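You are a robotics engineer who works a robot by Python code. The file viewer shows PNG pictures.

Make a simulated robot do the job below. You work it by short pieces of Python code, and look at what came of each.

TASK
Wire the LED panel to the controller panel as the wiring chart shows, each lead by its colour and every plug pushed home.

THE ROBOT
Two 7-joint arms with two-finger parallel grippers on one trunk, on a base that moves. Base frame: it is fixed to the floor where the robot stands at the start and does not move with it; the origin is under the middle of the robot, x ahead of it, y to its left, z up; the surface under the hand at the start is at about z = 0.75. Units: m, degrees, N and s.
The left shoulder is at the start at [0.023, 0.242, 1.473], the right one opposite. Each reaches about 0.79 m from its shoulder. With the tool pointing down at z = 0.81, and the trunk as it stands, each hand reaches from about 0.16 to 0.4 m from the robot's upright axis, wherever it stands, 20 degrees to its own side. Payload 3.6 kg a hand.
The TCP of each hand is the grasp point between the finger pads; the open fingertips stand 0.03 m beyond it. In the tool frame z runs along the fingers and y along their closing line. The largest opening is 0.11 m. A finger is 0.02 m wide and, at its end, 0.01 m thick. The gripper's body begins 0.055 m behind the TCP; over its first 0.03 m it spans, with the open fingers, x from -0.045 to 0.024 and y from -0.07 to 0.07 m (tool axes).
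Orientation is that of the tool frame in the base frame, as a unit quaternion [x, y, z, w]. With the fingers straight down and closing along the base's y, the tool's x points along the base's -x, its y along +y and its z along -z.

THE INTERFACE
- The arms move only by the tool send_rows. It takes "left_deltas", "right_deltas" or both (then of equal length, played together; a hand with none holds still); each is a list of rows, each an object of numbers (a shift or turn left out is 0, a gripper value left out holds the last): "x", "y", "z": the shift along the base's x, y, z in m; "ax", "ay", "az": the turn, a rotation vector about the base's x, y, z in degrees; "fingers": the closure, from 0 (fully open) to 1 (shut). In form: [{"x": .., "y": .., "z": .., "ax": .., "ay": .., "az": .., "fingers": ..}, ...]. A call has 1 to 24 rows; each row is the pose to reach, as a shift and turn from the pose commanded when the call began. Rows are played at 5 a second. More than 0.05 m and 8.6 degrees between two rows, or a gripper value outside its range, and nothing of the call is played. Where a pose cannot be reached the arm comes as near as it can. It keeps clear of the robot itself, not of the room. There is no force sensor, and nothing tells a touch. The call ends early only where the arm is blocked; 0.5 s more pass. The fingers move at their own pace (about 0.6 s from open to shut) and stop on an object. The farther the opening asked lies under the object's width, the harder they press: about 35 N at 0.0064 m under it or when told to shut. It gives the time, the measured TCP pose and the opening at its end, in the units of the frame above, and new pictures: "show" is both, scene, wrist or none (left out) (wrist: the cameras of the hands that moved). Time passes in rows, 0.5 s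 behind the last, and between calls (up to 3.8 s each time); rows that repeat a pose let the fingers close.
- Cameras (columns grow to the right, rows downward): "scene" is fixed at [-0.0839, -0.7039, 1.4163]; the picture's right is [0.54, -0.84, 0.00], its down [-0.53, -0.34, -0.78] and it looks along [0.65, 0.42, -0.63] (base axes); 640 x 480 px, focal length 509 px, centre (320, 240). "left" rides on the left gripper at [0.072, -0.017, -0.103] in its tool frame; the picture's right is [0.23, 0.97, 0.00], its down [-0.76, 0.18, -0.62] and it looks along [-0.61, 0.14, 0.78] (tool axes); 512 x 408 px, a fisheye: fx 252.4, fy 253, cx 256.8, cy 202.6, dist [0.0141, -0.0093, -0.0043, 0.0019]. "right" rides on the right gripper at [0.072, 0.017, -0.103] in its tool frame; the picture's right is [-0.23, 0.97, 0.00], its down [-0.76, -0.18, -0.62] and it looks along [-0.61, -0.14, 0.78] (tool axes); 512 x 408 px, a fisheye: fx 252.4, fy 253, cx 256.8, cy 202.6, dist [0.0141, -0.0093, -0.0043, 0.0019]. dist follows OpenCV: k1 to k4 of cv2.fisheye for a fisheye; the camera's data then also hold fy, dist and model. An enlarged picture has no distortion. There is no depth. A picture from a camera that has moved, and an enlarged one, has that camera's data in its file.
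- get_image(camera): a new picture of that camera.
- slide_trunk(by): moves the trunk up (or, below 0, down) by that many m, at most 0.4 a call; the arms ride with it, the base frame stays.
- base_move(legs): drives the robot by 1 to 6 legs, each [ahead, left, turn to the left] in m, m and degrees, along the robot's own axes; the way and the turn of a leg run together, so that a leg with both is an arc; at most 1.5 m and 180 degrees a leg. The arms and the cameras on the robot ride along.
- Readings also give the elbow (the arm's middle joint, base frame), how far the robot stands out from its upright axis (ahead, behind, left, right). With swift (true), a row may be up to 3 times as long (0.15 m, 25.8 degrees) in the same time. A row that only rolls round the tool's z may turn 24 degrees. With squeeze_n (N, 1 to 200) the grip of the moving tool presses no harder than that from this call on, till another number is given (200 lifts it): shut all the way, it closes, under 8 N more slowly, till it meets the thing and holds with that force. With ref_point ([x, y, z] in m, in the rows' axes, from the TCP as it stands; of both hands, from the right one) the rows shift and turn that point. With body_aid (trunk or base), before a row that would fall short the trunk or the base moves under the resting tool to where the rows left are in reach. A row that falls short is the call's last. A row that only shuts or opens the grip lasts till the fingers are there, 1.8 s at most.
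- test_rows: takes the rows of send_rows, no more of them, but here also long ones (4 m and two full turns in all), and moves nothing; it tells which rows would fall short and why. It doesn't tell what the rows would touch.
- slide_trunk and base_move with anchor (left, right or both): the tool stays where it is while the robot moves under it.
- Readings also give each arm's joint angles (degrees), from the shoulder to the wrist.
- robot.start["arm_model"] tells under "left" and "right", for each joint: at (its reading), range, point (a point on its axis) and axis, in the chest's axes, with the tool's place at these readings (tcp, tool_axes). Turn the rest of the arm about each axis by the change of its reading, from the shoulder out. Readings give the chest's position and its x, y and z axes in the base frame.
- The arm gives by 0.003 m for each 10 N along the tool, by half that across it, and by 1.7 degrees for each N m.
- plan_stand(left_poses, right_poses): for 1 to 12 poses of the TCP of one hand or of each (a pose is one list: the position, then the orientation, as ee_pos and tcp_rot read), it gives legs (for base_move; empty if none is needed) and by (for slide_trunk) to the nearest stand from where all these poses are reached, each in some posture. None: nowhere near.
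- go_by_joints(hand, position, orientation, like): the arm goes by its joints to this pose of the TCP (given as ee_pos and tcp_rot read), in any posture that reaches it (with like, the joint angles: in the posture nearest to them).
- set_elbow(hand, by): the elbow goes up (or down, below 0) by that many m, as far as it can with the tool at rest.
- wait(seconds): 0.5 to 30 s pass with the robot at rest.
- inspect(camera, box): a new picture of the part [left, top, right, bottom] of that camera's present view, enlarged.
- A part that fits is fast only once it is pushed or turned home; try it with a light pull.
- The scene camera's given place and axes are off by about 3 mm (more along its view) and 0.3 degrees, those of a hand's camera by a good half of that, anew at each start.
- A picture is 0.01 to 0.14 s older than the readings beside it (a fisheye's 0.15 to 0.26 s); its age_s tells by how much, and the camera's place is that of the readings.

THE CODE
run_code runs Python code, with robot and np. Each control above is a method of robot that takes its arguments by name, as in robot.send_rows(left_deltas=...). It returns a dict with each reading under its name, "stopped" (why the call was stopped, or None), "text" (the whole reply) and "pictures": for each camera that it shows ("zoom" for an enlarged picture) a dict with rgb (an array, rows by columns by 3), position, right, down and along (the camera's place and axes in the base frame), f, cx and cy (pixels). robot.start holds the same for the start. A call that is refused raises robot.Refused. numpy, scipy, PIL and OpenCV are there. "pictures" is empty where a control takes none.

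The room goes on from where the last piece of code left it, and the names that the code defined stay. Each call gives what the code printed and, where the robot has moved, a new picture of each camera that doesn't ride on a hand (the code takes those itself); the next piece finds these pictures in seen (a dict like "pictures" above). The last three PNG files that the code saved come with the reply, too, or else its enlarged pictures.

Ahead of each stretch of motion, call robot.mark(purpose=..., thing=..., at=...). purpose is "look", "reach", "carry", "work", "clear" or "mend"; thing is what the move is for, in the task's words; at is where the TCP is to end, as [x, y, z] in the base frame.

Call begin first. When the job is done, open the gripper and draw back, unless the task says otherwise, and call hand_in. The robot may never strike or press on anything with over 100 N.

Request:
begin()

```text
The code runs in /workdir/runs/start0.
t: 0.0
left_ee_pos: [0.3896, 0.1319, 1.0919]
left_tcp_rot: [0.0, 1.0, 0.0, 0.0]
left_opening: 0.1099
left_joint angles: [42.1, 28.5, -62.2, 100.9, 90.0, -119.5, 99.9]
left_elbow: [0.2239, 0.3691, 1.2663]
right_ee_pos: [0.462, -0.2473, 1.111]
right_tcp_rot: [0.001, 1.0, 0.0, 0.0]
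right_opening: 0.1099
right_joint angles: [28.8, -12.9, 15.6, 88.5, 100.3, 147.3, 104.3]
right_elbow: [0.1919, -0.1801, 1.2163]
trunk travel left (down, up): [-0.586, 0.177]
robot x, y, heading: [-0.0038, -0.0031, -0.2]
stands out: [0.515, 0.278, 0.441, 0.317]
chest position: [0.0039, -0.0007, 1.4729]
chest axes: [[1.0, 0.0, -0.0091], [0.0, 1.0, 0.0], [0.0091, 0.0, 1.0]]
at 0 s; pictures: scene
```

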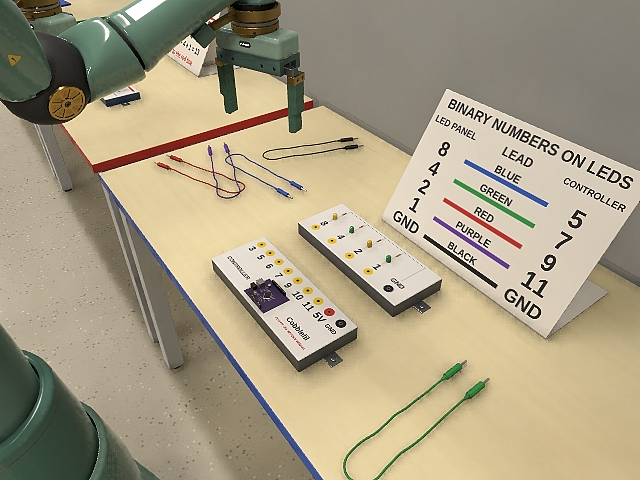

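```python
print(robot.start.keys())
print(robot.start['text'])
print(robot.start['arm_model'])
from PIL import Image
def save(p,name):
    Image.fromarray(p['rgb']).save(name)
P={}
for c in ['scene','left','right']:
    r=robot.get_image(camera=c)
    p=r['pictures'][c]
    P[c]=p
    print({k:v for k,v in p.items() if k!='rgb'})
    if c!='scene': Image.fromarray(p['rgb']).resize((1024,816),Image.LANCZOS).save(c+'.png')
z=robot.inspect(camera='scene',box=[380,80,640,340])
save(z['pictures']['zoom'],'z.png')
print({k:v for k,v in z['pictures']['zoom'].items() if k!='rgb'},z['pictures']['zoom']['rgb'].shape)
```

```text
dict_keys(['stopped', 'text', 't', 'left_ee_pos', 'left_tcp_rot', 'left_opening', 'left_joint angles', 'left_elbow', 'right_ee_pos', 'right_tcp_rot', 'right_opening', 'right_joint angles', 'right_elbow', 'trunk travel left (down, up)', 'robot x, y, heading', 'stands out', 'chest position', 'chest axes', 'pictures', 'arm_model'])
t: 0.0
left_ee_pos: [0.3896, 0.1319, 1.0919]
left_tcp_rot: [0.0, 1.0, 0.0, 0.0]
left_opening: 0.1099
left_joint angles: [42.1, 28.5, -62.2, 100.9, 90.0, -119.5, 99.9]
left_elbow: [0.2239, 0.3691, 1.2663]
right_ee_pos: [0.462, -0.2473, 1.111]
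right_tcp_rot: [0.001, 1.0, 0.0, 0.0]
right_opening: 0.1099
right_joint angles: [28.8, -12.9, 15.6, 88.5, 100.3, 147.3, 104.3]
right_elbow: [0.1919, -0.1801, 1.2163]
trunk travel left (down, up): [-0.586, 0.177]
robot x, y, heading: [-0.0038, -0.0031, -0.2]
stands out: [0.515, 0.278, 0.441, 0.317]
chest position: [0.0039, -0.0007, 1.4729]
chest axes: [[1.0, 0.0, -0.0091], [0.0, 1.0, 0.0], [0.0091, 0.0, 1.0]]
{'left': {'at': [42.08, 28.49, -62.18, 100.88, 89.98, -119.48, 99.91], 'range': [[-66.0, 170.0], [-23.0, 147.0], [-147.0, 147.0], [2.0, 144.0], [-164.0, 164.0], [-164.0, 164.0], [-172.0, 172.0]], 'point': [[0.0194, 0.1736, 0.0003], [0.0194, 0.2417, 0.0003], [0.0746, 0.2863, -0.0608], [0.2216, 0.3679, -0.2032], [0.2886, 0.2986, -0.2105], [0.3878, 0.1315, -0.1865], [0.3883, 0.1315, -0.2415]], 'axis': [[0.0, -1.0, 0.0], [0.742, 0.0, 0.6704], [-0.5892, -0.4771, 0.6521], [-0.507, -0.4101, -0.7581], [-0.5066, 0.8534, -0.1229], [-0.8574, 0.148, 0.4928], [-0.0087, -0.0004, 1.0]], 'slides': [False, False, False, False, False, False, False], 'tcp': [0.3895, 0.1315, -0.3765], 'tool_axes': [[-1.0, -0.0009, -0.0087], [-0.0009, 1.0, 0.0004], [0.0087, 0.0004, -1.0]]}, 'right': {'at': [28.8, -12.93, 15.62, 88.51, 100.3, 147.34, 104.26], 'range': [[-66.0, 170.0], [-23.0, 147.0], [-147.0, 147.0], [2.0, 144.0], [-164.0, 164.0], [-164.0, 164.0], [-172.0, 172.0]], 'point': [[0.0194, -0.1737, 0.0003], [0.0194, -0.2418, 0.0002], [0.0634, -0.2208, -0.0797], [0.1915, -0.1796, -0.2541], [0.2861, -0.1965, -0.2435], [0.4593, -0.2467, -0.1672], [0.4598, -0.2467, -0.2222]], 'axis': [[0.0, -1.0, 0.0], [-0.8761, 0.0, -0.4822], [0.4699, 0.2239, -0.8538], [-0.1319, -0.9386, -0.3187], [0.8847, -0.2565, 0.3893], [0.8439, 0.2134, -0.4923], [0.0093, 0.0002, -1.0]], 'slides': [False, False, False, False,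 False, False, False], 'tcp': [0.4611, -0.2467, -0.3572], 'tool_axes': [[-1.0, -0.0001, -0.0093], [-0.0001, 1.0, 0.0002], [0.0093, 0.0002, -1.0]]}}
{'position': array([-0.0839, -0.7039,  1.4163]), 'right': array([ 0.5445, -0.8388,  0.    ]), 'down': array([-0.5267, -0.3419, -0.7782]), 'along': array([ 0.6528,  0.4237, -0.628 ]), 'f': 508.8, 'cx': 320.0, 'cy': 240.0, 'age_s': 0.051}
{'position': array([0.3188, 0.1141, 1.1959]), 'right': array([-0.2272,  0.9738,  0.0015]), 'down': array([0.7626, 0.1769, 0.6222]), 'along': array([ 0.6057,  0.1425, -0.7828]), 'f': 252.4, 'cx': 256.8, 'cy': 202.6, 'fy': 253.0, 'dist': array([ 0.0141, -0.0093, -0.0043,  0.0019]), 'model': 'fisheye', 'age_s': 0.204}
{'position': array([ 0.3888, -0.2304,  1.2148]), 'right': array([2.272e-01, 9.739e-01, 4.000e-04]), 'down': array([ 0.7613, -0.1779,  0.6234]), 'along': array([ 0.6072, -0.1413, -0.7819]), 'f': 252.4, 'cx': 256.8, 'cy': 202.6, 'fy': 253.0, 'dist': array([ 0.0141, -0.0093, -0.0043,  0.0019]), 'model': 'fisheye', 'age_s': 0.219}
{'position': array([-0.0839, -0.7039,  1.4163]), 'right': array([ 0.5445, -0.8388,  0.    ]), 'down': array([-0.5267, -0.3419, -0.7782]), 'along': array([ 0.6528,  0.4237, -0.628 ]), 'f': 939.4, 'cx': 49.2, 'cy': 295.4, 'age_s': 0.051} (480, 640, 3)
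at 0 s; pictures: left.png, right.png, z.png
```

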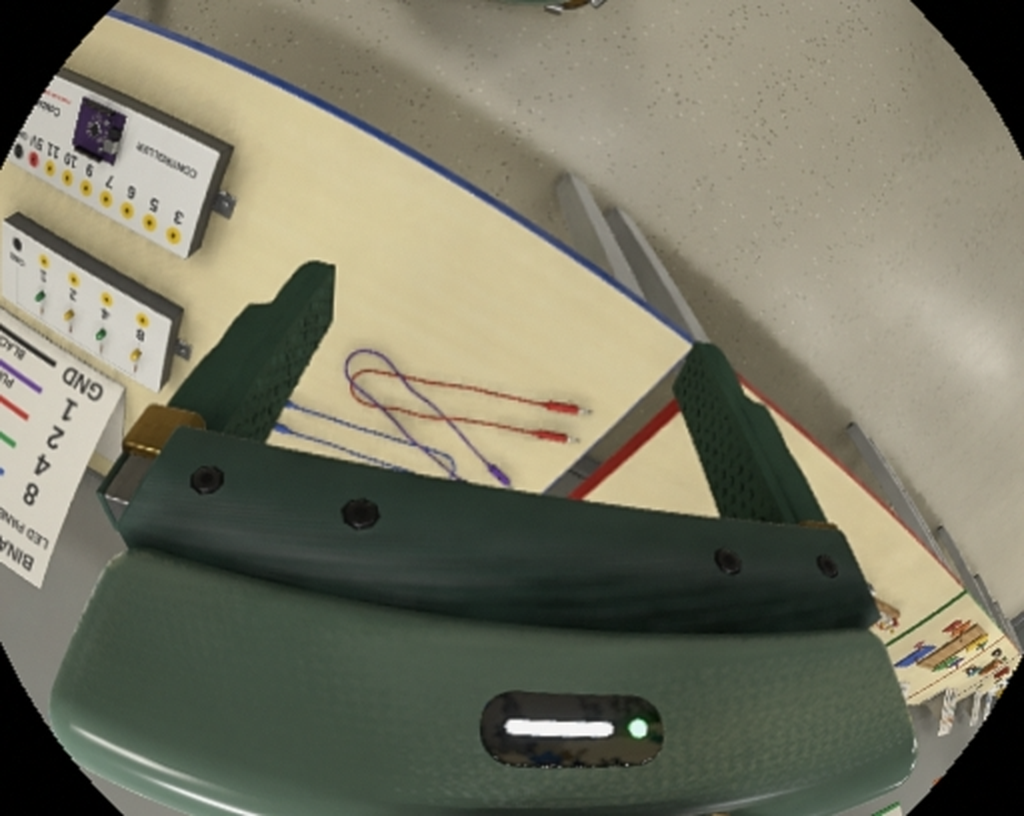

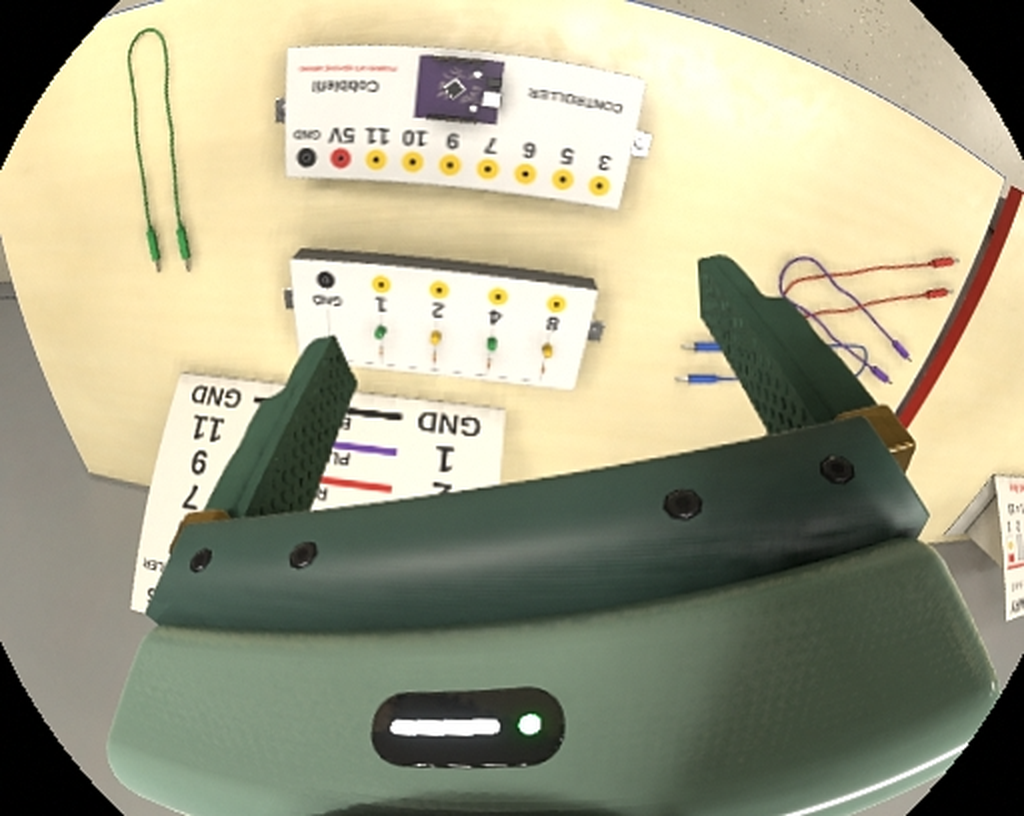

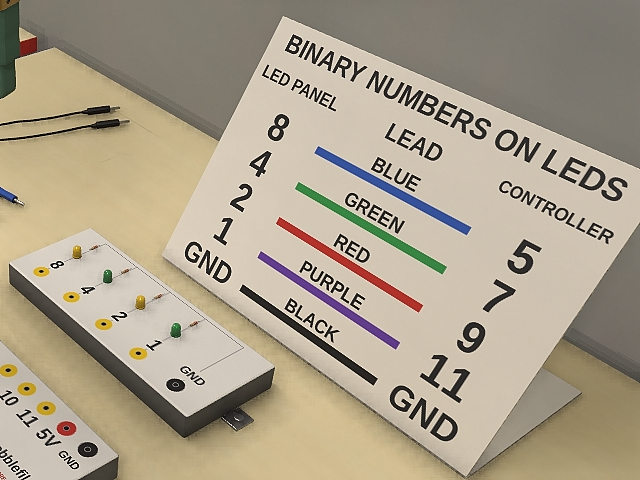

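```python
Z={}
def zoom(cam,box,name):
    z=robot.inspect(camera=cam,box=box)['pictures']['zoom']
    Z[name]=z
    save(z,name+'.png')
    return z
zoom('scene',[145,125,315,215],'s_leads')
zoom('scene',[250,110,370,200],'s_black')
zoom('scene',[330,345,510,480],'s_green')
```

```text
at 0 s; pictures: s_leads.png, s_black.png, s_green.png
```

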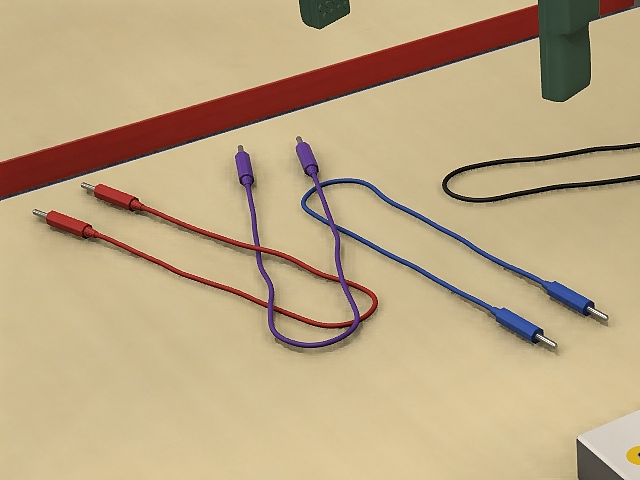

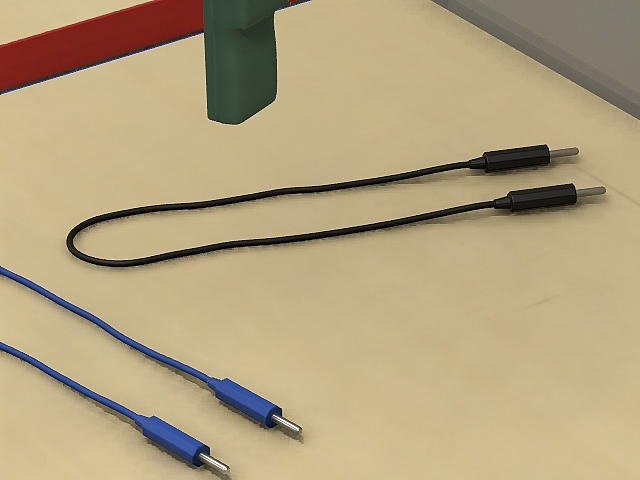

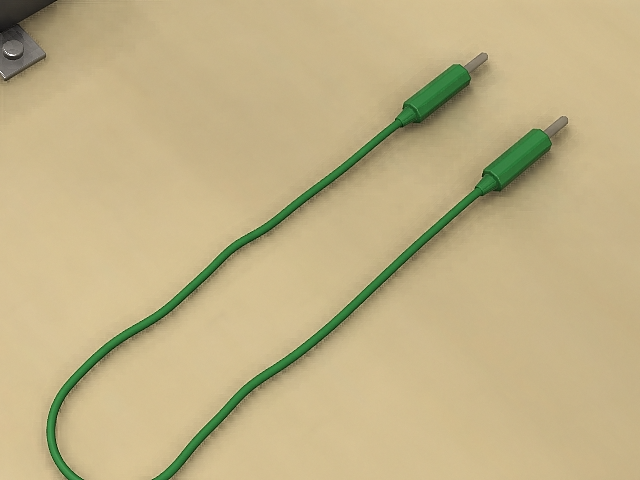

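```python
zoom('scene',[200,225,380,375],'s_ctrl')
zoom('scene',[290,195,450,320],'s_led')
zoom('right',[130,15,330,200],'r_panels')
```

```text
at 0 s; pictures: s_ctrl.png, s_led.png, r_panels.png
```

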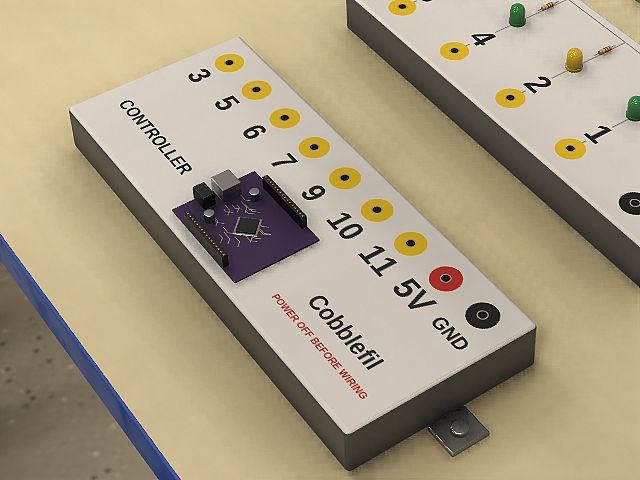

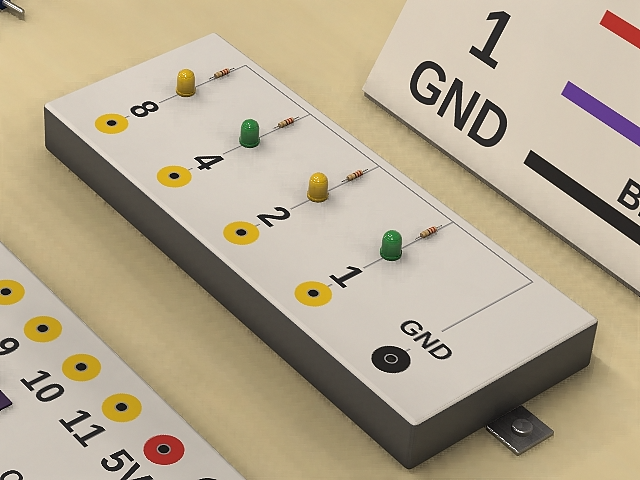

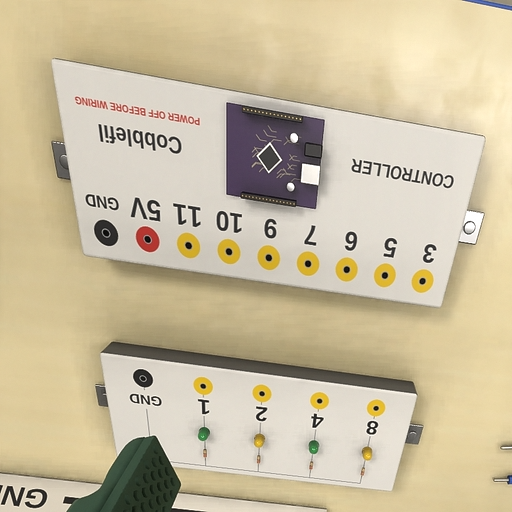

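```python
zoom('right',[330,110,490,220],'r_leads')
zoom('left',[130,150,310,260],'l_leads')
zoom('right',[30,5,140,145],'r_green')
```

```text
at 0 s; pictures: r_leads.png, l_leads.png, r_green.png
```

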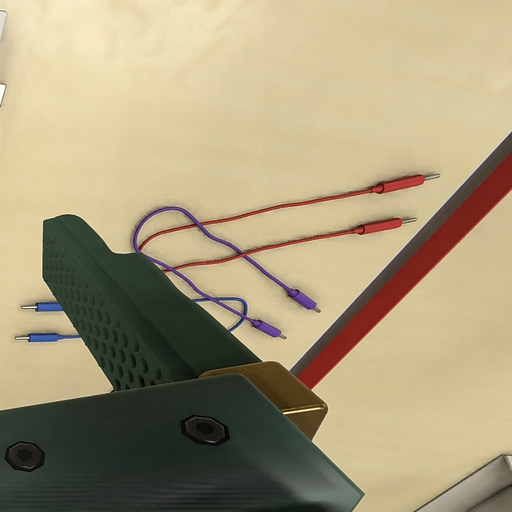

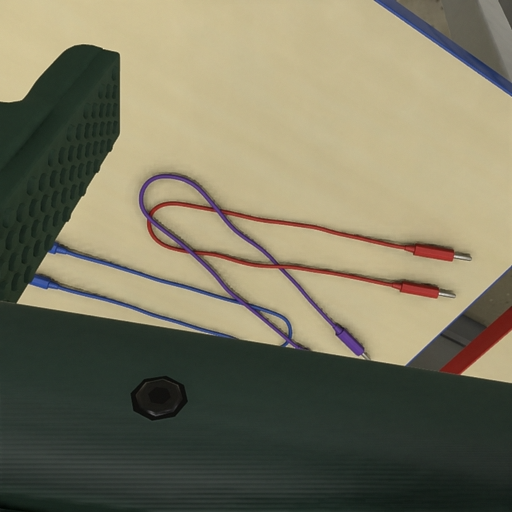

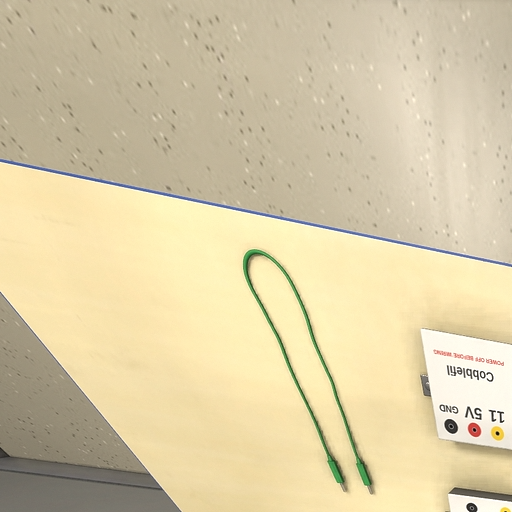

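```python
import cv2
np.set_printoptions(precision=4,suppress=True,linewidth=160)
def ray(p,u,v):
    if p.get('model')=='fisheye':
        K=np.array([[p['f'],0,p['cx']],[0,p['fy'],p['cy']],[0,0,1.]])
        q=cv2.fisheye.undistortPoints(np.array([[[u,v]]],float),K,np.array(p['dist'],float))[0,0]
        x,y=q
    else:
        x=(u-p['cx'])/p['f'];y=(v-p['cy'])/p.get('fy',p['f'])
    d=x*np.array(p['right'])+y*np.array(p['down'])+np.array(p['along'])
    return np.array(p['position']),d/np.linalg.norm(d)
def onz(p,u,v,z):
    o,d=ray(p,u,v); return o+d*(z-o[2])/d[2]
def proj(p,X):
    X=np.array(X,float)-p['position']
    c=np.array([X@p['right'],X@p['down'],X@p['along']])
    if p.get('model')=='fisheye':
        r=np.hypot(c[0],c[1]);th=np.arctan2(r,c[2]);k=p['dist']
        td=th*(1+k[0]*th**2+k[1]*th**4+k[2]*th**6+k[3]*th**8)
        return np.array([p['cx']+p['f']*td*c[0]/r,p['cy']+p['fy']*td*c[1]/r])
    return np.array([p['cx']+p['f']*c[0]/c[2],p['cy']+p.get('fy',p['f'])*c[1]/c[2]])
def tri(obs):
    A=np.zeros((3,3));b=np.zeros(3);R=[]
    for p,u,v in obs:
        o,d=ray(p,u,v);M=np.eye(3)-np.outer(d,d);A+=M;b+=M@o;R.append((o,M))
    X=np.linalg.solve(A,b)
    return X,[round(float(np.linalg.norm(M@(X-o)))*1000,1) for o,M in R]
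for k,z in Z.items(): print(k,{a:b for a,b in z.items() if a!='rgb'})
sc={'3':(229,62),'5':(256,90),'6':(284,118),'7':(314,147),'9':(344,178),'10':(377,210),'11':(410,243),'5V':(445,279),'G':(482,315)}
rc={'3':(422,281),'5':(384,275),'6':(346,269),'7':(308,264),'9':(268,258),'10':(229,251),'11':(188,245),'5V':(147,239),'G':(106,233)}
for k in sc: print('C',k,*tri([(Z['s_ctrl'],*sc[k]),(Z['r_panels'],*rc[k])]))
sl={'8':(111,123),'4':(174,176),'2':(241,232),'1':(313,293),'G':(390,358)}
rl={'8':(376,408),'4':(319,401),'2':(262,393),'1':(203,386),'G':(143,378)}
for k in sl: print('L',k,*tri([(Z['s_led'],*sl[k]),(Z['r_panels'],*rl[k])]))
print('red1 tip',tri([(Z['s_leads'],33,211),(Z['r_leads'],440,176),(Z['l_leads'],471,258)]))
print('red2 tip',tri([(Z['s_leads'],81,185),(Z['r_leads'],416,220),(Z['l_leads'],455,295)]))
print('green1 tip',tri([(Z['s_green'],486,55),(Z['r_green'],372,494)]))
print('green2 tip',tri([(Z['s_green'],566,119),(Z['r_green'],346,492)]))
print('blue tips',tri([(Z['s_leads'],556,347),(Z['r_leads'],21,307)]),tri([(Z['s_leads'],607,318),(Z['r_leads'],14,338)]))
```

```text
s_leads {'position': array([-0.0839, -0.7039,  1.4163]), 'right': array([ 0.5445, -0.8388,  0.    ]), 'down': array([-0.5267, -0.3419, -0.7782]), 'along': array([ 0.6528,  0.4237, -0.628 ]), 'f': 1915.6, 'cx': 658.8, 'cy': 503.5, 'age_s': 0.051}
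s_black {'position': array([-0.0839, -0.7039,  1.4163]), 'right': array([ 0.5445, -0.8388,  0.    ]), 'down': array([-0.5267, -0.3419, -0.7782]), 'along': array([ 0.6528,  0.4237, -0.628 ]), 'f': 2713.8, 'cx': 373.3, 'cy': 693.3, 'age_s': 0.051}
s_green {'position': array([-0.0839, -0.7039,  1.4163]), 'right': array([ 0.5445, -0.8388,  0.    ]), 'down': array([-0.5267, -0.3419, -0.7782]), 'along': array([ 0.6528,  0.4237, -0.628 ]), 'f': 1809.2, 'cx': -35.6, 'cy': -373.3, 'age_s': 0.051}
s_ctrl {'position': array([-0.0839, -0.7039,  1.4163]), 'right': array([ 0.5445, -0.8388,  0.    ]), 'down': array([-0.5267, -0.3419, -0.7782]), 'along': array([ 0.6528,  0.4237, -0.628 ]), 'f': 1628.3, 'cx': 416.0, 'cy': 48.0, 'age_s': 0.051}
s_led {'position': array([-0.0839, -0.7039,  1.4163]), 'right': array([ 0.5445, -0.8388,  0.    ]), 'down': array([-0.5267, -0.3419, -0.7782]), 'along': array([ 0.6528,  0.4237, -0.628 ]), 'f': 1953.9, 'cx': 128.0, 'cy': 172.8, 'age_s': 0.051}
r_panels {'position': array([ 0.3888, -0.2304,  1.2148]), 'right': array([0.2272, 0.9739, 0.0004]), 'down': array([ 0.7613, -0.1779,  0.6234]), 'along': array([ 0.6072, -0.1413, -0.7819]), 'f': 480.7, 'cx': 334.1, 'cy': 505.1, 'age_s': 0.219}
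r_leads {'position': array([ 0.3888, -0.2304,  1.2148]), 'right': array([0.2272, 0.9739, 0.0004]), 'down': array([ 0.7613, -0.1779,  0.6234]), 'along': array([ 0.6072, -0.1413, -0.7819]), 'f': 456.2, 'cx': -136.4, 'cy': 361.9, 'age_s': 0.219}
l_leads {'position': array([0.3188, 0.1141, 1.1959]), 'right': array([-0.2272,  0.9738,  0.0015]), 'down': array([0.7626, 0.1769, 0.6222]), 'along': array([ 0.6057,  0.1425, -0.7828]), 'f': 659.9, 'cx': 368.2, 'cy': 248.7, 'age_s': 0.204}
r_green {'position': array([ 0.3888, -0.2304,  1.2148]), 'right': array([0.2272, 0.9739, 0.0004]), 'down': array([ 0.7613, -0.1779,  0.6234]), 'along': array([ 0.6072, -0.1413, -0.7819]), 'f': 270.2, 'cx': 579.2, 'cy': 579.2, 'age_s': 0.219}
C 3 [ 0.5092 -0.1809  0.774 ] [0.5, 0.5]
C 5 [ 0.4969 -0.2116  0.7743] [0.7, 0.7]
C 6 [ 0.4848 -0.242   0.7752] [0.7, 0.7]
C 7 [ 0.4737 -0.272   0.7753] [0.8, 0.8]
C 9 [ 0.4612 -0.3026  0.7765] [1.3, 1.3]
C 10 [ 0.4495 -0.3326  0.7765] [0.7, 0.7]
C 11 [ 0.4373 -0.3628  0.7779] [1.0, 1.0]
C 5V [ 0.4255 -0.393   0.7779] [1.3, 1.3]
C G [ 0.4142 -0.4228  0.7784] [1.2, 1.2]
L 8 [ 0.6174 -0.2394  0.7733] [1.6, 1.6]
L 4 [ 0.5958 -0.2933  0.7749] [1.9, 1.9]
L 2 [ 0.5746 -0.3458  0.776 ] [1.5, 1.5]
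L 1 [ 0.5538 -0.3987  0.7771] [1.9, 1.9]
L G [ 0.5327 -0.451   0.7783] [1.8, 1.8]
red1 tip (array([0.6505, 0.2863, 0.7491]), [4.9, 3.9, 3.4])
red2 tip (array([0.6956, 0.2863, 0.7486]), [5.4, 3.9, 3.6])
green1 tip (array([ 0.4785, -0.6221,  0.752 ]), [1.8, 1.8])
green2 tip (array([ 0.4651, -0.6638,  0.7516]), [2.1, 2.1])
blue tips (array([ 0.7156, -0.1101,  0.741 ]), [1.7, 1.7]) (array([ 0.7586, -0.1199,  0.7429]), [2.2, 2.2])
at 0 s; pictures: none, as the robot has not moved
```

```python
S=P['scene']
th=np.radians(-21.4);U=np.array([np.cos(th),np.sin(th),0]);V=np.array([-np.sin(th),np.cos(th),0]);UP=np.array([0,0,1.])
def uv(X): return np.array([X@U,X@V,X[2]])
def xy(u,v,z): return U*u+V*v+UP*z
for n,(a,b,z) in {'front-left corner':(100,174,.75),'front edge':(322,478,.75),'back-left':(320,105,.75),'back':(410,155,.75),'back r':(640,283,.75),'chart bl':(382,218,.75),'chart br':(546,338,.75),'chart foot':(608,292,.75)}.items():
    X=onz(S,a,b,z);print(n,X,uv(X))
pl={'red1':('s_leads',(33,211),(47,217),(88,232)),'red2':('s_leads',(81,185),(96,190),(135,205)),
'pur1':('s_leads',(240,146),(241,155),(247,180)),'pur2':('s_leads',(298,137),(302,146),(312,170)),
'blu1':('s_leads',(556,347),(537,336),(499,314)),'blu2':('s_leads',(607,318),(587,307),(549,288)),
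'blk1':('s_black',(606,190),(575,194),(511,201)),'blk2':('s_black',(579,151),(548,154),(486,161)),
'grn1':('s_green',(486,55),(463,73),(410,113)),'grn2':('s_green',(566,119),(543,137),(491,180))}
for k,(im,t,f,b) in pl.items():
    T,F,B=[onz(Z[im],*q,.756) for q in (t,f,b)]
    d=T-B
    print(k,'ctr',(F+B)/2,uv((F+B)/2),'dir',round(np.degrees(np.arctan2(d@V,d@U)),1),'pin',np.linalg.norm(T-F).round(4),'body',np.linalg.norm(F-B).round(4))
pts=[(88,232),(140,256),(190,277),(270,305),(320,324),(350,322),(375,305),(365,288),(330,277),(280,255),(220,237),(135,205)]
Q=np.array([onz(Z['s_leads'],*q,.752) for q in pts]);print('len',np.linalg.norm(np.diff(Q,axis=0),axis=1).sum())
zoom('scene',[195,0,335,140],'s_grip')
zoom('scene',[420,345,526,425],'s_gplug')
zoom('scene',[0,0,320,240],'s_arm')
```

```text
front-left corner [0.5301 0.3463 0.75  ] [0.3672 0.5159 0.75  ]
front edge [ 0.1905 -0.529   0.75  ] [ 0.3704 -0.423   0.75  ]
back-left [1.1689 0.1092 0.75  ] [1.0484 0.5282 0.75  ]
back [ 1.0361 -0.2591  0.75  ] [1.0592 0.1368 0.75  ]
back r [ 0.8292 -0.8314  0.75  ] [ 1.0754 -0.4715  0.75  ]
chart bl [ 0.7478 -0.3269  0.75  ] [ 0.8156 -0.0315  0.75  ]
chart br [ 0.5955 -0.7165  0.75  ] [ 0.8159 -0.4498  0.75  ]
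chart foot [ 0.7704 -0.7849  0.75  ] [ 1.0037 -0.4497  0.75  ]
red1 ctr [0.6364 0.2359 0.756 ] [0.5065 0.4518 0.756 ] dir 112.2 pin 0.0139 body 0.0376
red2 ctr [0.6797 0.2351 0.756 ] [0.5471 0.4669 0.756 ] dir 112.1 pin 0.0138 body 0.0373
pur1 ctr [0.7589 0.19   0.756 ] [0.6373 0.4538 0.756 ] dir 69.5 pin 0.0135 body 0.0371
pur2 ctr [0.7934 0.162  0.756 ] [0.6795 0.4404 0.756 ] dir 73.7 pin 0.0143 body 0.0368
blu1 ctr [ 0.7029 -0.089   0.756 ] [0.6869 0.1736 0.756 ] dir -80.1 pin 0.0171 body 0.035
blu2 ctr [ 0.7454 -0.097   0.756 ] [0.7294 0.1817 0.756 ] dir -78.2 pin 0.0179 body 0.0333
blk1 ctr [ 0.9804 -0.1145  0.756 ] [0.9546 0.2512 0.756 ] dir -22.4 pin 0.0164 body 0.0332
blk2 ctr [ 1.0097 -0.082   0.756 ] [0.97   0.2921 0.756 ] dir -23.0 pin 0.0165 body 0.033
grn1 ctr [ 0.4415 -0.611   0.756 ] [ 0.634  -0.4077  0.756 ] dir 2.2 pin 0.0159 body 0.0349
grn2 ctr [ 0.4283 -0.6523  0.756 ] [ 0.6367 -0.4511  0.756 ] dir 2.1 pin 0.0154 body 0.0346
len 0.4679137391537307
at 0 s; pictures: s_grip.png, s_gplug.png, s_arm.png
```

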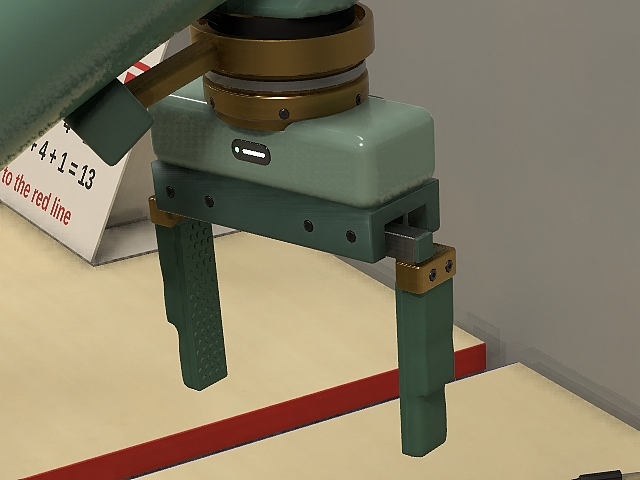

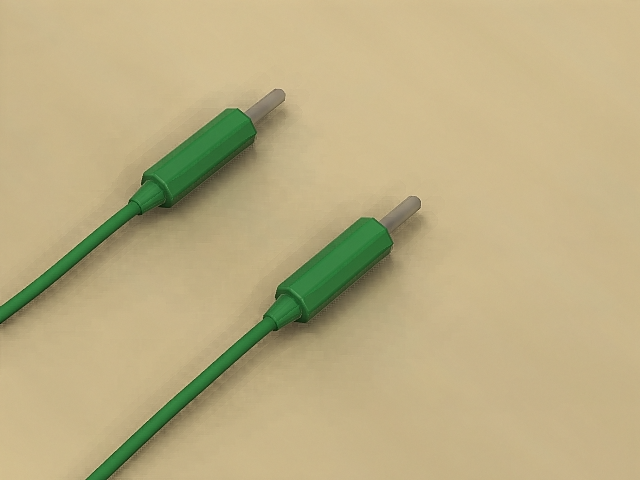

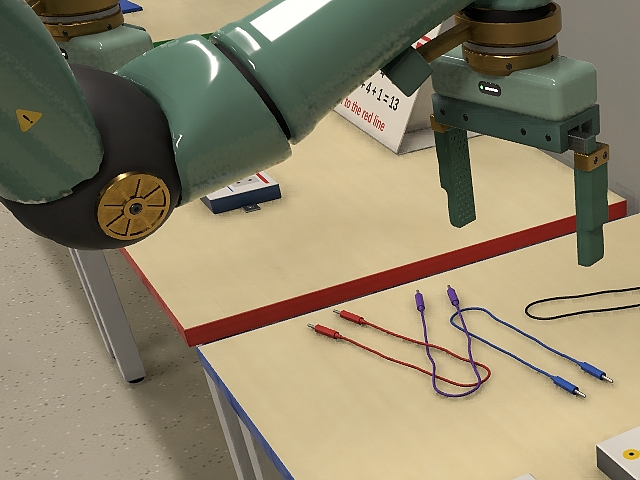

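```python
from scipy.spatial.transform import Rotation as Rot, Slerp
from scipy.optimize import least_squares
AM=robot.start['arm_model']
def fk_chest(hand,q,allpts=False):
    m=AM[hand];R=np.eye(3);t=np.zeros(3);pts=[]
    for i in range(7):
        a=np.array(m['axis'][i]);a=a/np.linalg.norm(a);p=np.array(m['point'][i])
        pts.append(R@p+t)
        Ri=Rot.from_rotvec(a*np.radians(q[i]-m['at'][i])).as_matrix()
        t=t+R@(p-Ri@p);R=R@Ri
    T=R@np.array(m['tcp'])+t;Rt=R@np.array(m['tool_axes']).T
    return (T,Rt,pts) if allpts else (T,Rt)
for h in ['left','right']:
    T,Rt=fk_chest(h,robot.start[h+'_joint angles'])
    C=np.array(robot.start['chest axes']).T
    print(C@T+robot.start['chest position'],C@Rt)
ALPHA=37.
def hdir(a): a=np.radians(a); return U*np.cos(a)+V*np.sin(a)
def R_pick(az,al=ALPHA):
    d=hdir(az);a=np.radians(al)
    z=d*np.cos(a)-UP*np.sin(a);x=d*np.sin(a)+UP*np.cos(a)
    return np.array([x,np.cross(z,x),z]).T
def R_ins(az,al=ALPHA):
    d=hdir(az);a=np.radians(al)
    z=d*np.sin(a)-UP*np.cos(a);x=-d*np.cos(a)-UP*np.sin(a)
    return np.array([x,np.cross(z,x),z]).T
def pose(p,R): return [float(a) for a in p]+[float(a) for a in Rot.from_matrix(R).as_quat()]
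PL={'red1':(.5065,.4518,112.2),'red2':(.5471,.4669,112.1),'pur1':(.6373,.4538,69.5),'pur2':(.6795,.4404,73.7),'blu1':(.6869,.1736,-80),'blu2':(.7294,.1817,-78),'blk1':(.9546,.2512,-22.4),'blk2':(.97,.2921,-23),'grn1':(.634,-.4077,2),'grn2':(.6367,-.4511,2)}
SK={'C5':(.54,-.0156),'C7':(.54,-.08),'C9':(.54,-.113),'C11':(.54,-.178),'CG':(.54,-.242),'L8':(.662,.0025),'L4':(.662,-.0556),'L2':(.662,-.112),'L1':(.662,-.169),'LG':(.662,-.225)}
def pp(k): u,v,a=PL[k];R=R_pick(a);return pose(xy(u,v,.756)-R[:,2]*.022,R)
def ip(k,a): u,v=SK[k];R=R_ins(a);return pose(xy(u,v,.80)-R[:,2]*.022,R)
for nm,L,Rr in [('blk',[pp('blk1')],None),('blk+ins',[pp('blk1'),ip('LG',-45),ip('CG',-45)],None),('all left',[pp('blk1'),pp('red1'),pp('pur1'),pp('blu1'),ip('LG',-45),ip('CG',-45),ip('C5',-45)],None),('noblk',[pp('red1'),pp('pur1'),pp('blu1'),ip('L1',-45),ip('C11',-45),ip('C5',-45)],None),('grn',None,[pp('grn1'),pp('grn2'),ip('L4',0),ip('C7',0)])]:
    kw={}
    if L: kw['left_poses']=L
    if Rr: kw['right_poses']=Rr
    try:
        r=robot.plan_stand(**kw);print(nm,r['text'])
    except Exception as e: print(nm,e)
```

```text
[0.3899 0.1308 1.093 ] [[-1.0001 -0.0001 -0.0003]
 [-0.0001  1.      0.0007]
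 [ 0.0003  0.0007 -1.0001]]
[ 0.4618 -0.2477  1.1115] [[-1.0001  0.0001  0.0003]
 [ 0.0001  1.     -0.001 ]
 [-0.0003 -0.001  -1.0001]]
blk legs: [[0.225, 0.0, 0.0], [0.0, 0.0, -30.0]]
by: -0.4
blk+ins legs: [[0.15, 0.0, 0.0], [0.0, 0.0, -60.0]]
by: -0.4
all left legs: [[0.075, 0.0, 0.0], [0.0, 0.0, -30.0]]
by: -0.5
noblk legs: [[0.075, -0.075, 0.0], [0.0, 0.0, -15.0]]
by: -0.5
grn legs: []
by: -0.4
at 0 s; pictures: scene
```

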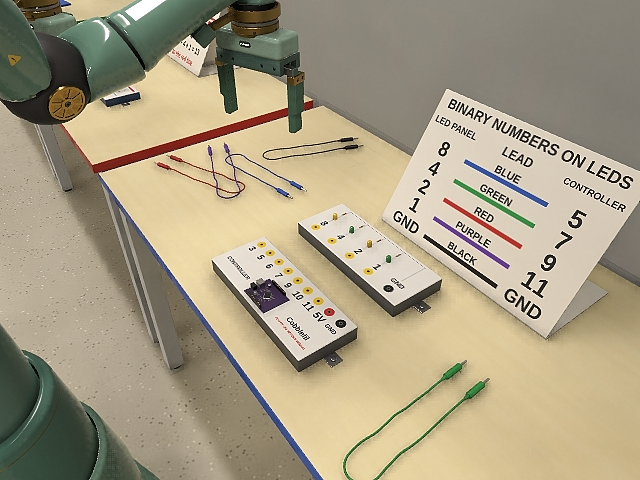

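```python
import time
Rf=np.array([[0,0,-1.],[0,1,0],[1,0,0]]).T
print(np.linalg.det(Rf))
t0=time.time()
for z in [1.3,1.1,0.9,0.7]:
    row=[]
    for x in [0.7,0.8,0.9,1.0,1.1]:
        r=robot.plan_stand(left_poses=[pose([x,0.242,z],Rf)])
        row.append((x,r.get('by'),r.get('legs')))
    print(z,row,time.time()-t0)
r=robot.test_rows(left_deltas=[{'x':0.3,'z':-0.28}]);print(r['text'])
```

```text
1.0
1.3 [(0.7, -0.1, []), (0.8, 0.0, [[0.15, 0.0, 0.0]]), (0.9, -0.1, [[0.225, 0.0, 0.0]]), (1.0, -0.2, [[0.225, 0.0, 0.0], [0.0, 0.0, -15.0]]), (1.1, -0.3, [[0.3, 0.075, 0.0], [0.0, 0.0, -15.0]])] 1.7174935340881348
1.1 [(0.7, -0.3, []), (0.8, -0.3, [[0.075, 0.0, 0.0]]), (0.9, -0.2, [[0.225, 0.0, 0.0]]), (1.0, -0.4, [[0.225, 0.0, 0.0]]), (1.1, -0.3, [[0.3, 0.075, 0.0], [0.0, 0.0, -15.0]])] 3.663320541381836
0.9 [(0.7, -0.4, []), (0.8, -0.5, []), (0.9, -0.5, [[0.075, 0.0, 0.0]]), (1.0, -0.4, [[0.3, 0.075, 0.0]]), (1.1, -0.4, [[0.3, 0.075, 0.0], [0.0, 0.0, -15.0]])] 5.468475103378296
0.7 [(0.7, -0.5, []), (0.8, -0.5, [[0.075, 0.0, 0.0]]), (0.9, -0.5, [[0.15, 0.075, 0.0]]), (1.0, -0.5, [[0.15, 0.075, 0.0], [0.0, 0.0, -30.0]]), (1.1, -0.5, [[0.225, 0.225, 0.0], [0.0, 0.0, -60.0]])] 7.4109790325164795
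left hand would fall short: row 1 (row 1: the arm is stretched; short by 0.226 m and 0.0 degrees; the last pose is in reach with the trunk moved by -0.5 m; with body_aid the robot looks for a place from which the rows are in reach)
at 0 s; pictures: scene
```

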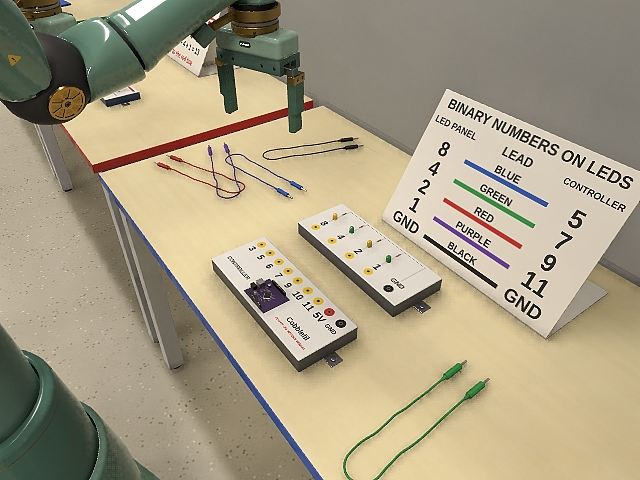

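```python
for z in [1.45,1.3,1.15,1.0,0.85]:
    res={}
    for x in np.arange(0.62,0.95,0.015):
        r=robot.plan_stand(left_poses=[pose([x,0.242,z],Rf)])
        if not r.get('legs'): res[r.get('by')]=round(x,3)
    print(z,res)
```

```text
1.45 {0.0: np.float64(0.695)}
1.3 {0.0: np.float64(0.665), -0.1: np.float64(0.695)}
1.15 {-0.1: np.float64(0.65), -0.2: np.float64(0.695), -0.3: np.float64(0.74)}
1.0 {-0.2: np.float64(0.635), -0.3: np.float64(0.71), -0.4: np.float64(0.785), -0.5: np.float64(0.83)}
0.85 {-0.3: np.float64(0.62), -0.4: np.float64(0.74), -0.5: np.float64(0.815)}
at 0 s; pictures: scene
```

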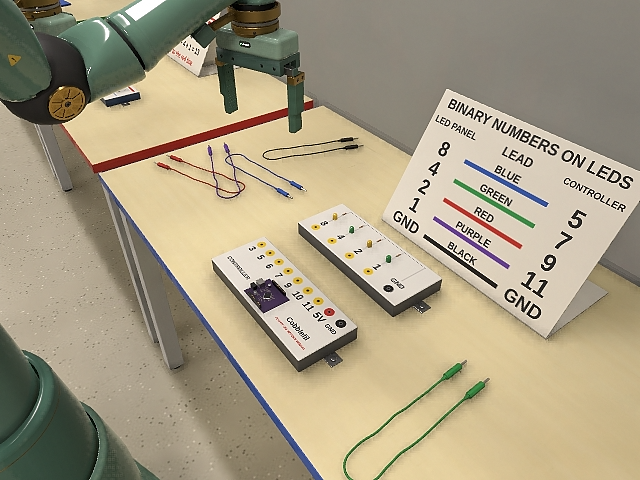

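```python
def rodr(a,t):
    c,s=np.cos(t),np.sin(t);x,y,z=a
    K=np.array([[0,-z,y],[z,0,-x],[-y,x,0]]);return np.eye(3)+s*K+(1-c)*K@K
MM={h:dict(ax=[np.array(a)/np.linalg.norm(a) for a in AM[h]['axis']],pt=[np.array(a) for a in AM[h]['point']],at=np.array(AM[h]['at']),rg=np.array(AM[h]['range']),tcp=np.array(AM[h]['tcp']),Rt=Rot.from_matrix(np.array(AM[h]['tool_axes']).T).as_matrix()) for h in AM}
def fkj(h,q):
    m=MM[h];R=np.eye(3);t=np.zeros(3);pts=[];axs=[]
    for i in range(7):
        a=m['ax'][i];p=m['pt'][i];pts.append(R@p+t);axs.append(R@a)
        Ri=rodr(a,np.radians(q[i]-m['at'][i]));t=t+R@(p-Ri@p);R=R@Ri
    T=R@m['tcp']+t;pts=np.array(pts);axs=np.array(axs)
    J=np.vstack([np.cross(axs,T-pts).T,axs.T])
    return T,R@m['Rt'],pts,J
def swivel(h,pts,Cr):
    s,e,w=[Cr@pts[i] for i in (1,3,5)];n=(w-s)/np.linalg.norm(w-s)
    dn=-UP+n*(n@UP);dn/=np.linalg.norm(dn);side=np.cross(n,dn)*(1 if h=='left' else -1)
    return np.degrees(np.arctan2((e-s)@side,(e-s)@dn))
def ik(h,p,R,chest,q0,sw=None,it=60):
    Cp,Cr=chest;pc=Cr.T@(p-Cp);Rc=Cr.T@R;q=np.array(q0,float)
    for k in range(it):
        T,Rt,pts,J=fkj(h,q)
        e=np.r_[pc-T,Rot.from_matrix(Rc@Rt.T).as_rotvec()*.3];J=J.copy();J[3:]*=.3
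        if sw is not None:
            s0=swivel(h,pts,Cr);g=np.zeros(7)
            for i in range(4):
                qq=q.copy();qq[i]+=.1;g[i]=((swivel(h,fkj(h,qq)[2],Cr)-s0+180)%360-180)/.1
            e=np.r_[e,np.radians((sw-s0+180)%360-180)*.1];J=np.vstack([J,g*.1])
        if np.linalg.norm(e)<2e-4: break
        dq=J.T@np.linalg.solve(J@J.T+1e-4*np.eye(len(e)),e)
        dq*=min(1,.35/np.abs(dq).max());q+=np.degrees(dq)
    return q,np.linalg.norm(e),Cp+Cr@pts[3],swivel(h,pts,Cr)
def chest_for(u,v,hd,by):
    fx=np.interp(-by,[0,.1,.2,.3,.4,.5],[.004,.004,.02,.05,.1,.14]);pit=np.arcsin(fx/.45)
    Rz=Rot.from_euler('z',hd-21.4,degrees=True).as_matrix()
    return xy(u,v,1.473+by)+Rz@[fx,0,0],Rz@Rot.from_euler('y',pit).as_matrix()
def wrap(q): return (q+180)%360-180
def sols(h,p,R,chest,sw):
    out=[]
    for q0 in ([50,30,-50,80,90,-100,90],[50,30,-50,80,-90,100,-90],[50,30,-50,80,0,100,0],[50,30,-50,80,0,-100,0],[50,30,-50,80,170,100,170],[50,30,-50,80,170,-100,170]):
        q0=np.array(q0,float)
        if h=='right': q0[[2,4,5,6]]*=1
        q,e,el,s=ik(h,p,R,chest,q0,sw);q=wrap(q)
        if e<1e-3 and not any(np.abs(wrap(q-o[0])).max()<5 for o in out): out.append((q,el))
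        if len(out)==2: break
    return sorted(out,key=lambda o:o[0][5])
def P_(l): return np.array(l[:3]),Rot.from_quat(l[3:]).as_matrix()
for h in ['left','right']:
    print(h,swivel(h,fkj(h,MM[h]['at'])[2],np.eye(3)))
PL['blk2d']=(.78,.15,58);PL['pur2d']=(.64,.27,78);PL['red2d']=(.58,.33,95)
ch=chest_for(.14,0,-10,-.4)
for nm,l in [(k,pp(k)) for k in ['blk1','blk2d','pur1','pur2d','red1','red2d','blu1']]+[(k+str(a),ip(k,a)) for k in ['CG','LG','C5','L8'] for a in (-20,-55,-90)]:
    for sw in (45,80):
        o=sols('left',*P_(l),ch,sw)
        print(nm,sw,[s[0].round(0).astype(int).tolist() for s in o],uv(o[0][1]).round(2) if o else None)
```

```text
left 57.44114221001841
right -19.940582492918985
blk1 45 [[52, 36, -23, 63, 68, -50, 177], [52, 36, -23, 63, -138, 49, -29]] [0.51 0.35 0.88]
blk1 80 [[68, 48, -65, 63, 79, -30, -173], [68, 48, -65, 63, -116, 30, -8]] [0.53 0.4  0.95]
blk2d 45 [[55, 16, -53, 85, 60, -162, -10], [55, 16, -53, 85, 96, 162, 26]] [0.52 0.24 0.85]
blk2d 80 [[77, 24, -87, 85, 90, -153, 9], [77, 24, -87, 85, 141, 153, 60]] [0.58 0.27 0.94]
pur1 45 [[3, 36, 4, 122, 32, -133, -52], [3, 36, 4, 122, 114, 133, 30]] [0.32 0.4  0.82]
pur1 80 [[10, 66, -21, 122, 60, -137, -16], [10, 66, -21, 122, 136, 137, 60]] [0.37 0.49 0.93]
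pur2d 45 [] None
pur2d 80 [] None
red1 45 [] None
red1 80 [] None
red2d 45 [] None
red2d 80 [] None
blu1 45 [[17, 40, 1, 102, 116, -94, 147], [17, 40, 1, 102, -121, 94, -90]] [0.38 0.41 0.83]
blu1 80 [[28, 65, -31, 102, 127, -59, 129], [28, 65, -31, 102, -85, 59, -82]] [0.41 0.48 0.94]
CG-20 45 [[60, -16, -80, 96, 62, -138, 129], [60, -16, -80, 96, 136, 138, -157]] [0.49 0.07 0.88]
CG-20 80 [[86, -16, -97, 96, 79, -120, 142], [86, -16, -97, 96, 176, 120, -120]] [0.55 0.06 0.98]
CG-55 45 [[59, -4, -74, 107, 57, -109, 79], [59, -4, -74, 107, 167, 109, -171]] [0.52 0.13 0.86]
CG-55 80 [[86, -2, -96, 107, 65, -90, 96], [86, -2, -96, 107, -168, 90, -137]] [0.58 0.13 0.98]
CG-90 45 [[61, 1, -67, 102, 75, -93, 30], [61, 1, -67, 102, -160, 93, 155]] [0.53 0.16 0.87]
CG-90 80 [[86, 6, -92, 102, 78, -64, 38], [86, 6, -92, 102, -136, 64, -177]] [0.6  0.17 0.98]
LG-20 45 [[64, -10, -69, 86, 52, -117, 102], [64, -10, -69, 86, 153, 117, -156]] [0.53 0.1  0.89]
LG-20 80 [[87, -6, -92, 86, 69, -102, 117], [87, -6, -92, 86, -174, 102, -126]] [0.58 0.11 0.98]
LG-55 45 [[63, 0, -63, 93, 59, -95, 56], [63, 0, -63, 93, -178, 95, 179]] [0.54 0.15 0.88]
LG-55 80 [[87, 6, -90, 93, 68, -74, 70], [87, 6, -90, 93, -154, 74, -152]] [0.6  0.17 0.98]
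LG-90 45 [[66, 2, -58, 82, 84, -88, 7], [66, 2, -58, 82, -147, 88, 136]] [0.55 0.16 0.89]
LG-90 80 [[87, 9, -87, 82, 96, -60, 7], [87, 9, -87, 82, -116, 60, 155]] [0.6  0.18 0.99]
C5-20 45 [[49, 21, -73, 143, 77, -159, 140], [49, 21, -73, 143, 118, 159, -179]] [0.49 0.27 0.83]
C5-20 80 [[83, 23, -101, 143, 78, -134, 155], [83, 23, -101, 143, 159, 134, -124]] [0.59 0.26 0.96]
C5-55 45 [[39, 33, -54, 146, 64, -112, 68], [39, 33, -54, 146, 171, 112, 174]] [0.46 0.34 0.83]
C5-55 80 [[78, 43, -93, 146, 57, -89, 87], [78, 43, -93, 146, -175, 89, -145]] [0.55 0.36 0.96]
C5-90 45 [[37, 35, -40, 136, 92, -103, 20], [37, 35, -40, 136, -153, 103, 136]] [0.46 0.35 0.83]
C5-90 80 [[74, 50, -82, 136, 82, -65, 22], [74, 50, -82, 136, -133, 65, 167]] [0.53 0.4  0.97]
L8-20 45 [[47, 26, -53, 129, 61, -125, 96], [47, 26, -53, 129, 153, 125, -171]] [0.5  0.3  0.84]
L8-20 80 [[81, 37, -88, 129, 65, -105, 115], [81, 37, -88, 129, 180, 105, -131]] [0.57 0.33 0.97]
L8-55 45 [[42, 33, -39, 126, 73, -101, 44], [42, 33, -39, 126, -169, 101, 161]] [0.48 0.34 0.84]
L8-55 80 [[76, 48, -80, 126, 69, -71, 56], [76, 48, -80, 126, -151, 71, -164]] [0.54 0.39 0.97]
L8-90 45 [[47, 32, -35, 112, 102, -103, 2], [47, 32, -35, 112, -142, 103, 118]] [0.5  0.34 0.86]
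L8-90 80 [[77, 49, -76, 112, 104, -66, -6], [77, 49, -76, 111, -112, 66, 139]] [0.54 0.39 0.98]
at 0 s; pictures: none, as the robot has not moved
```

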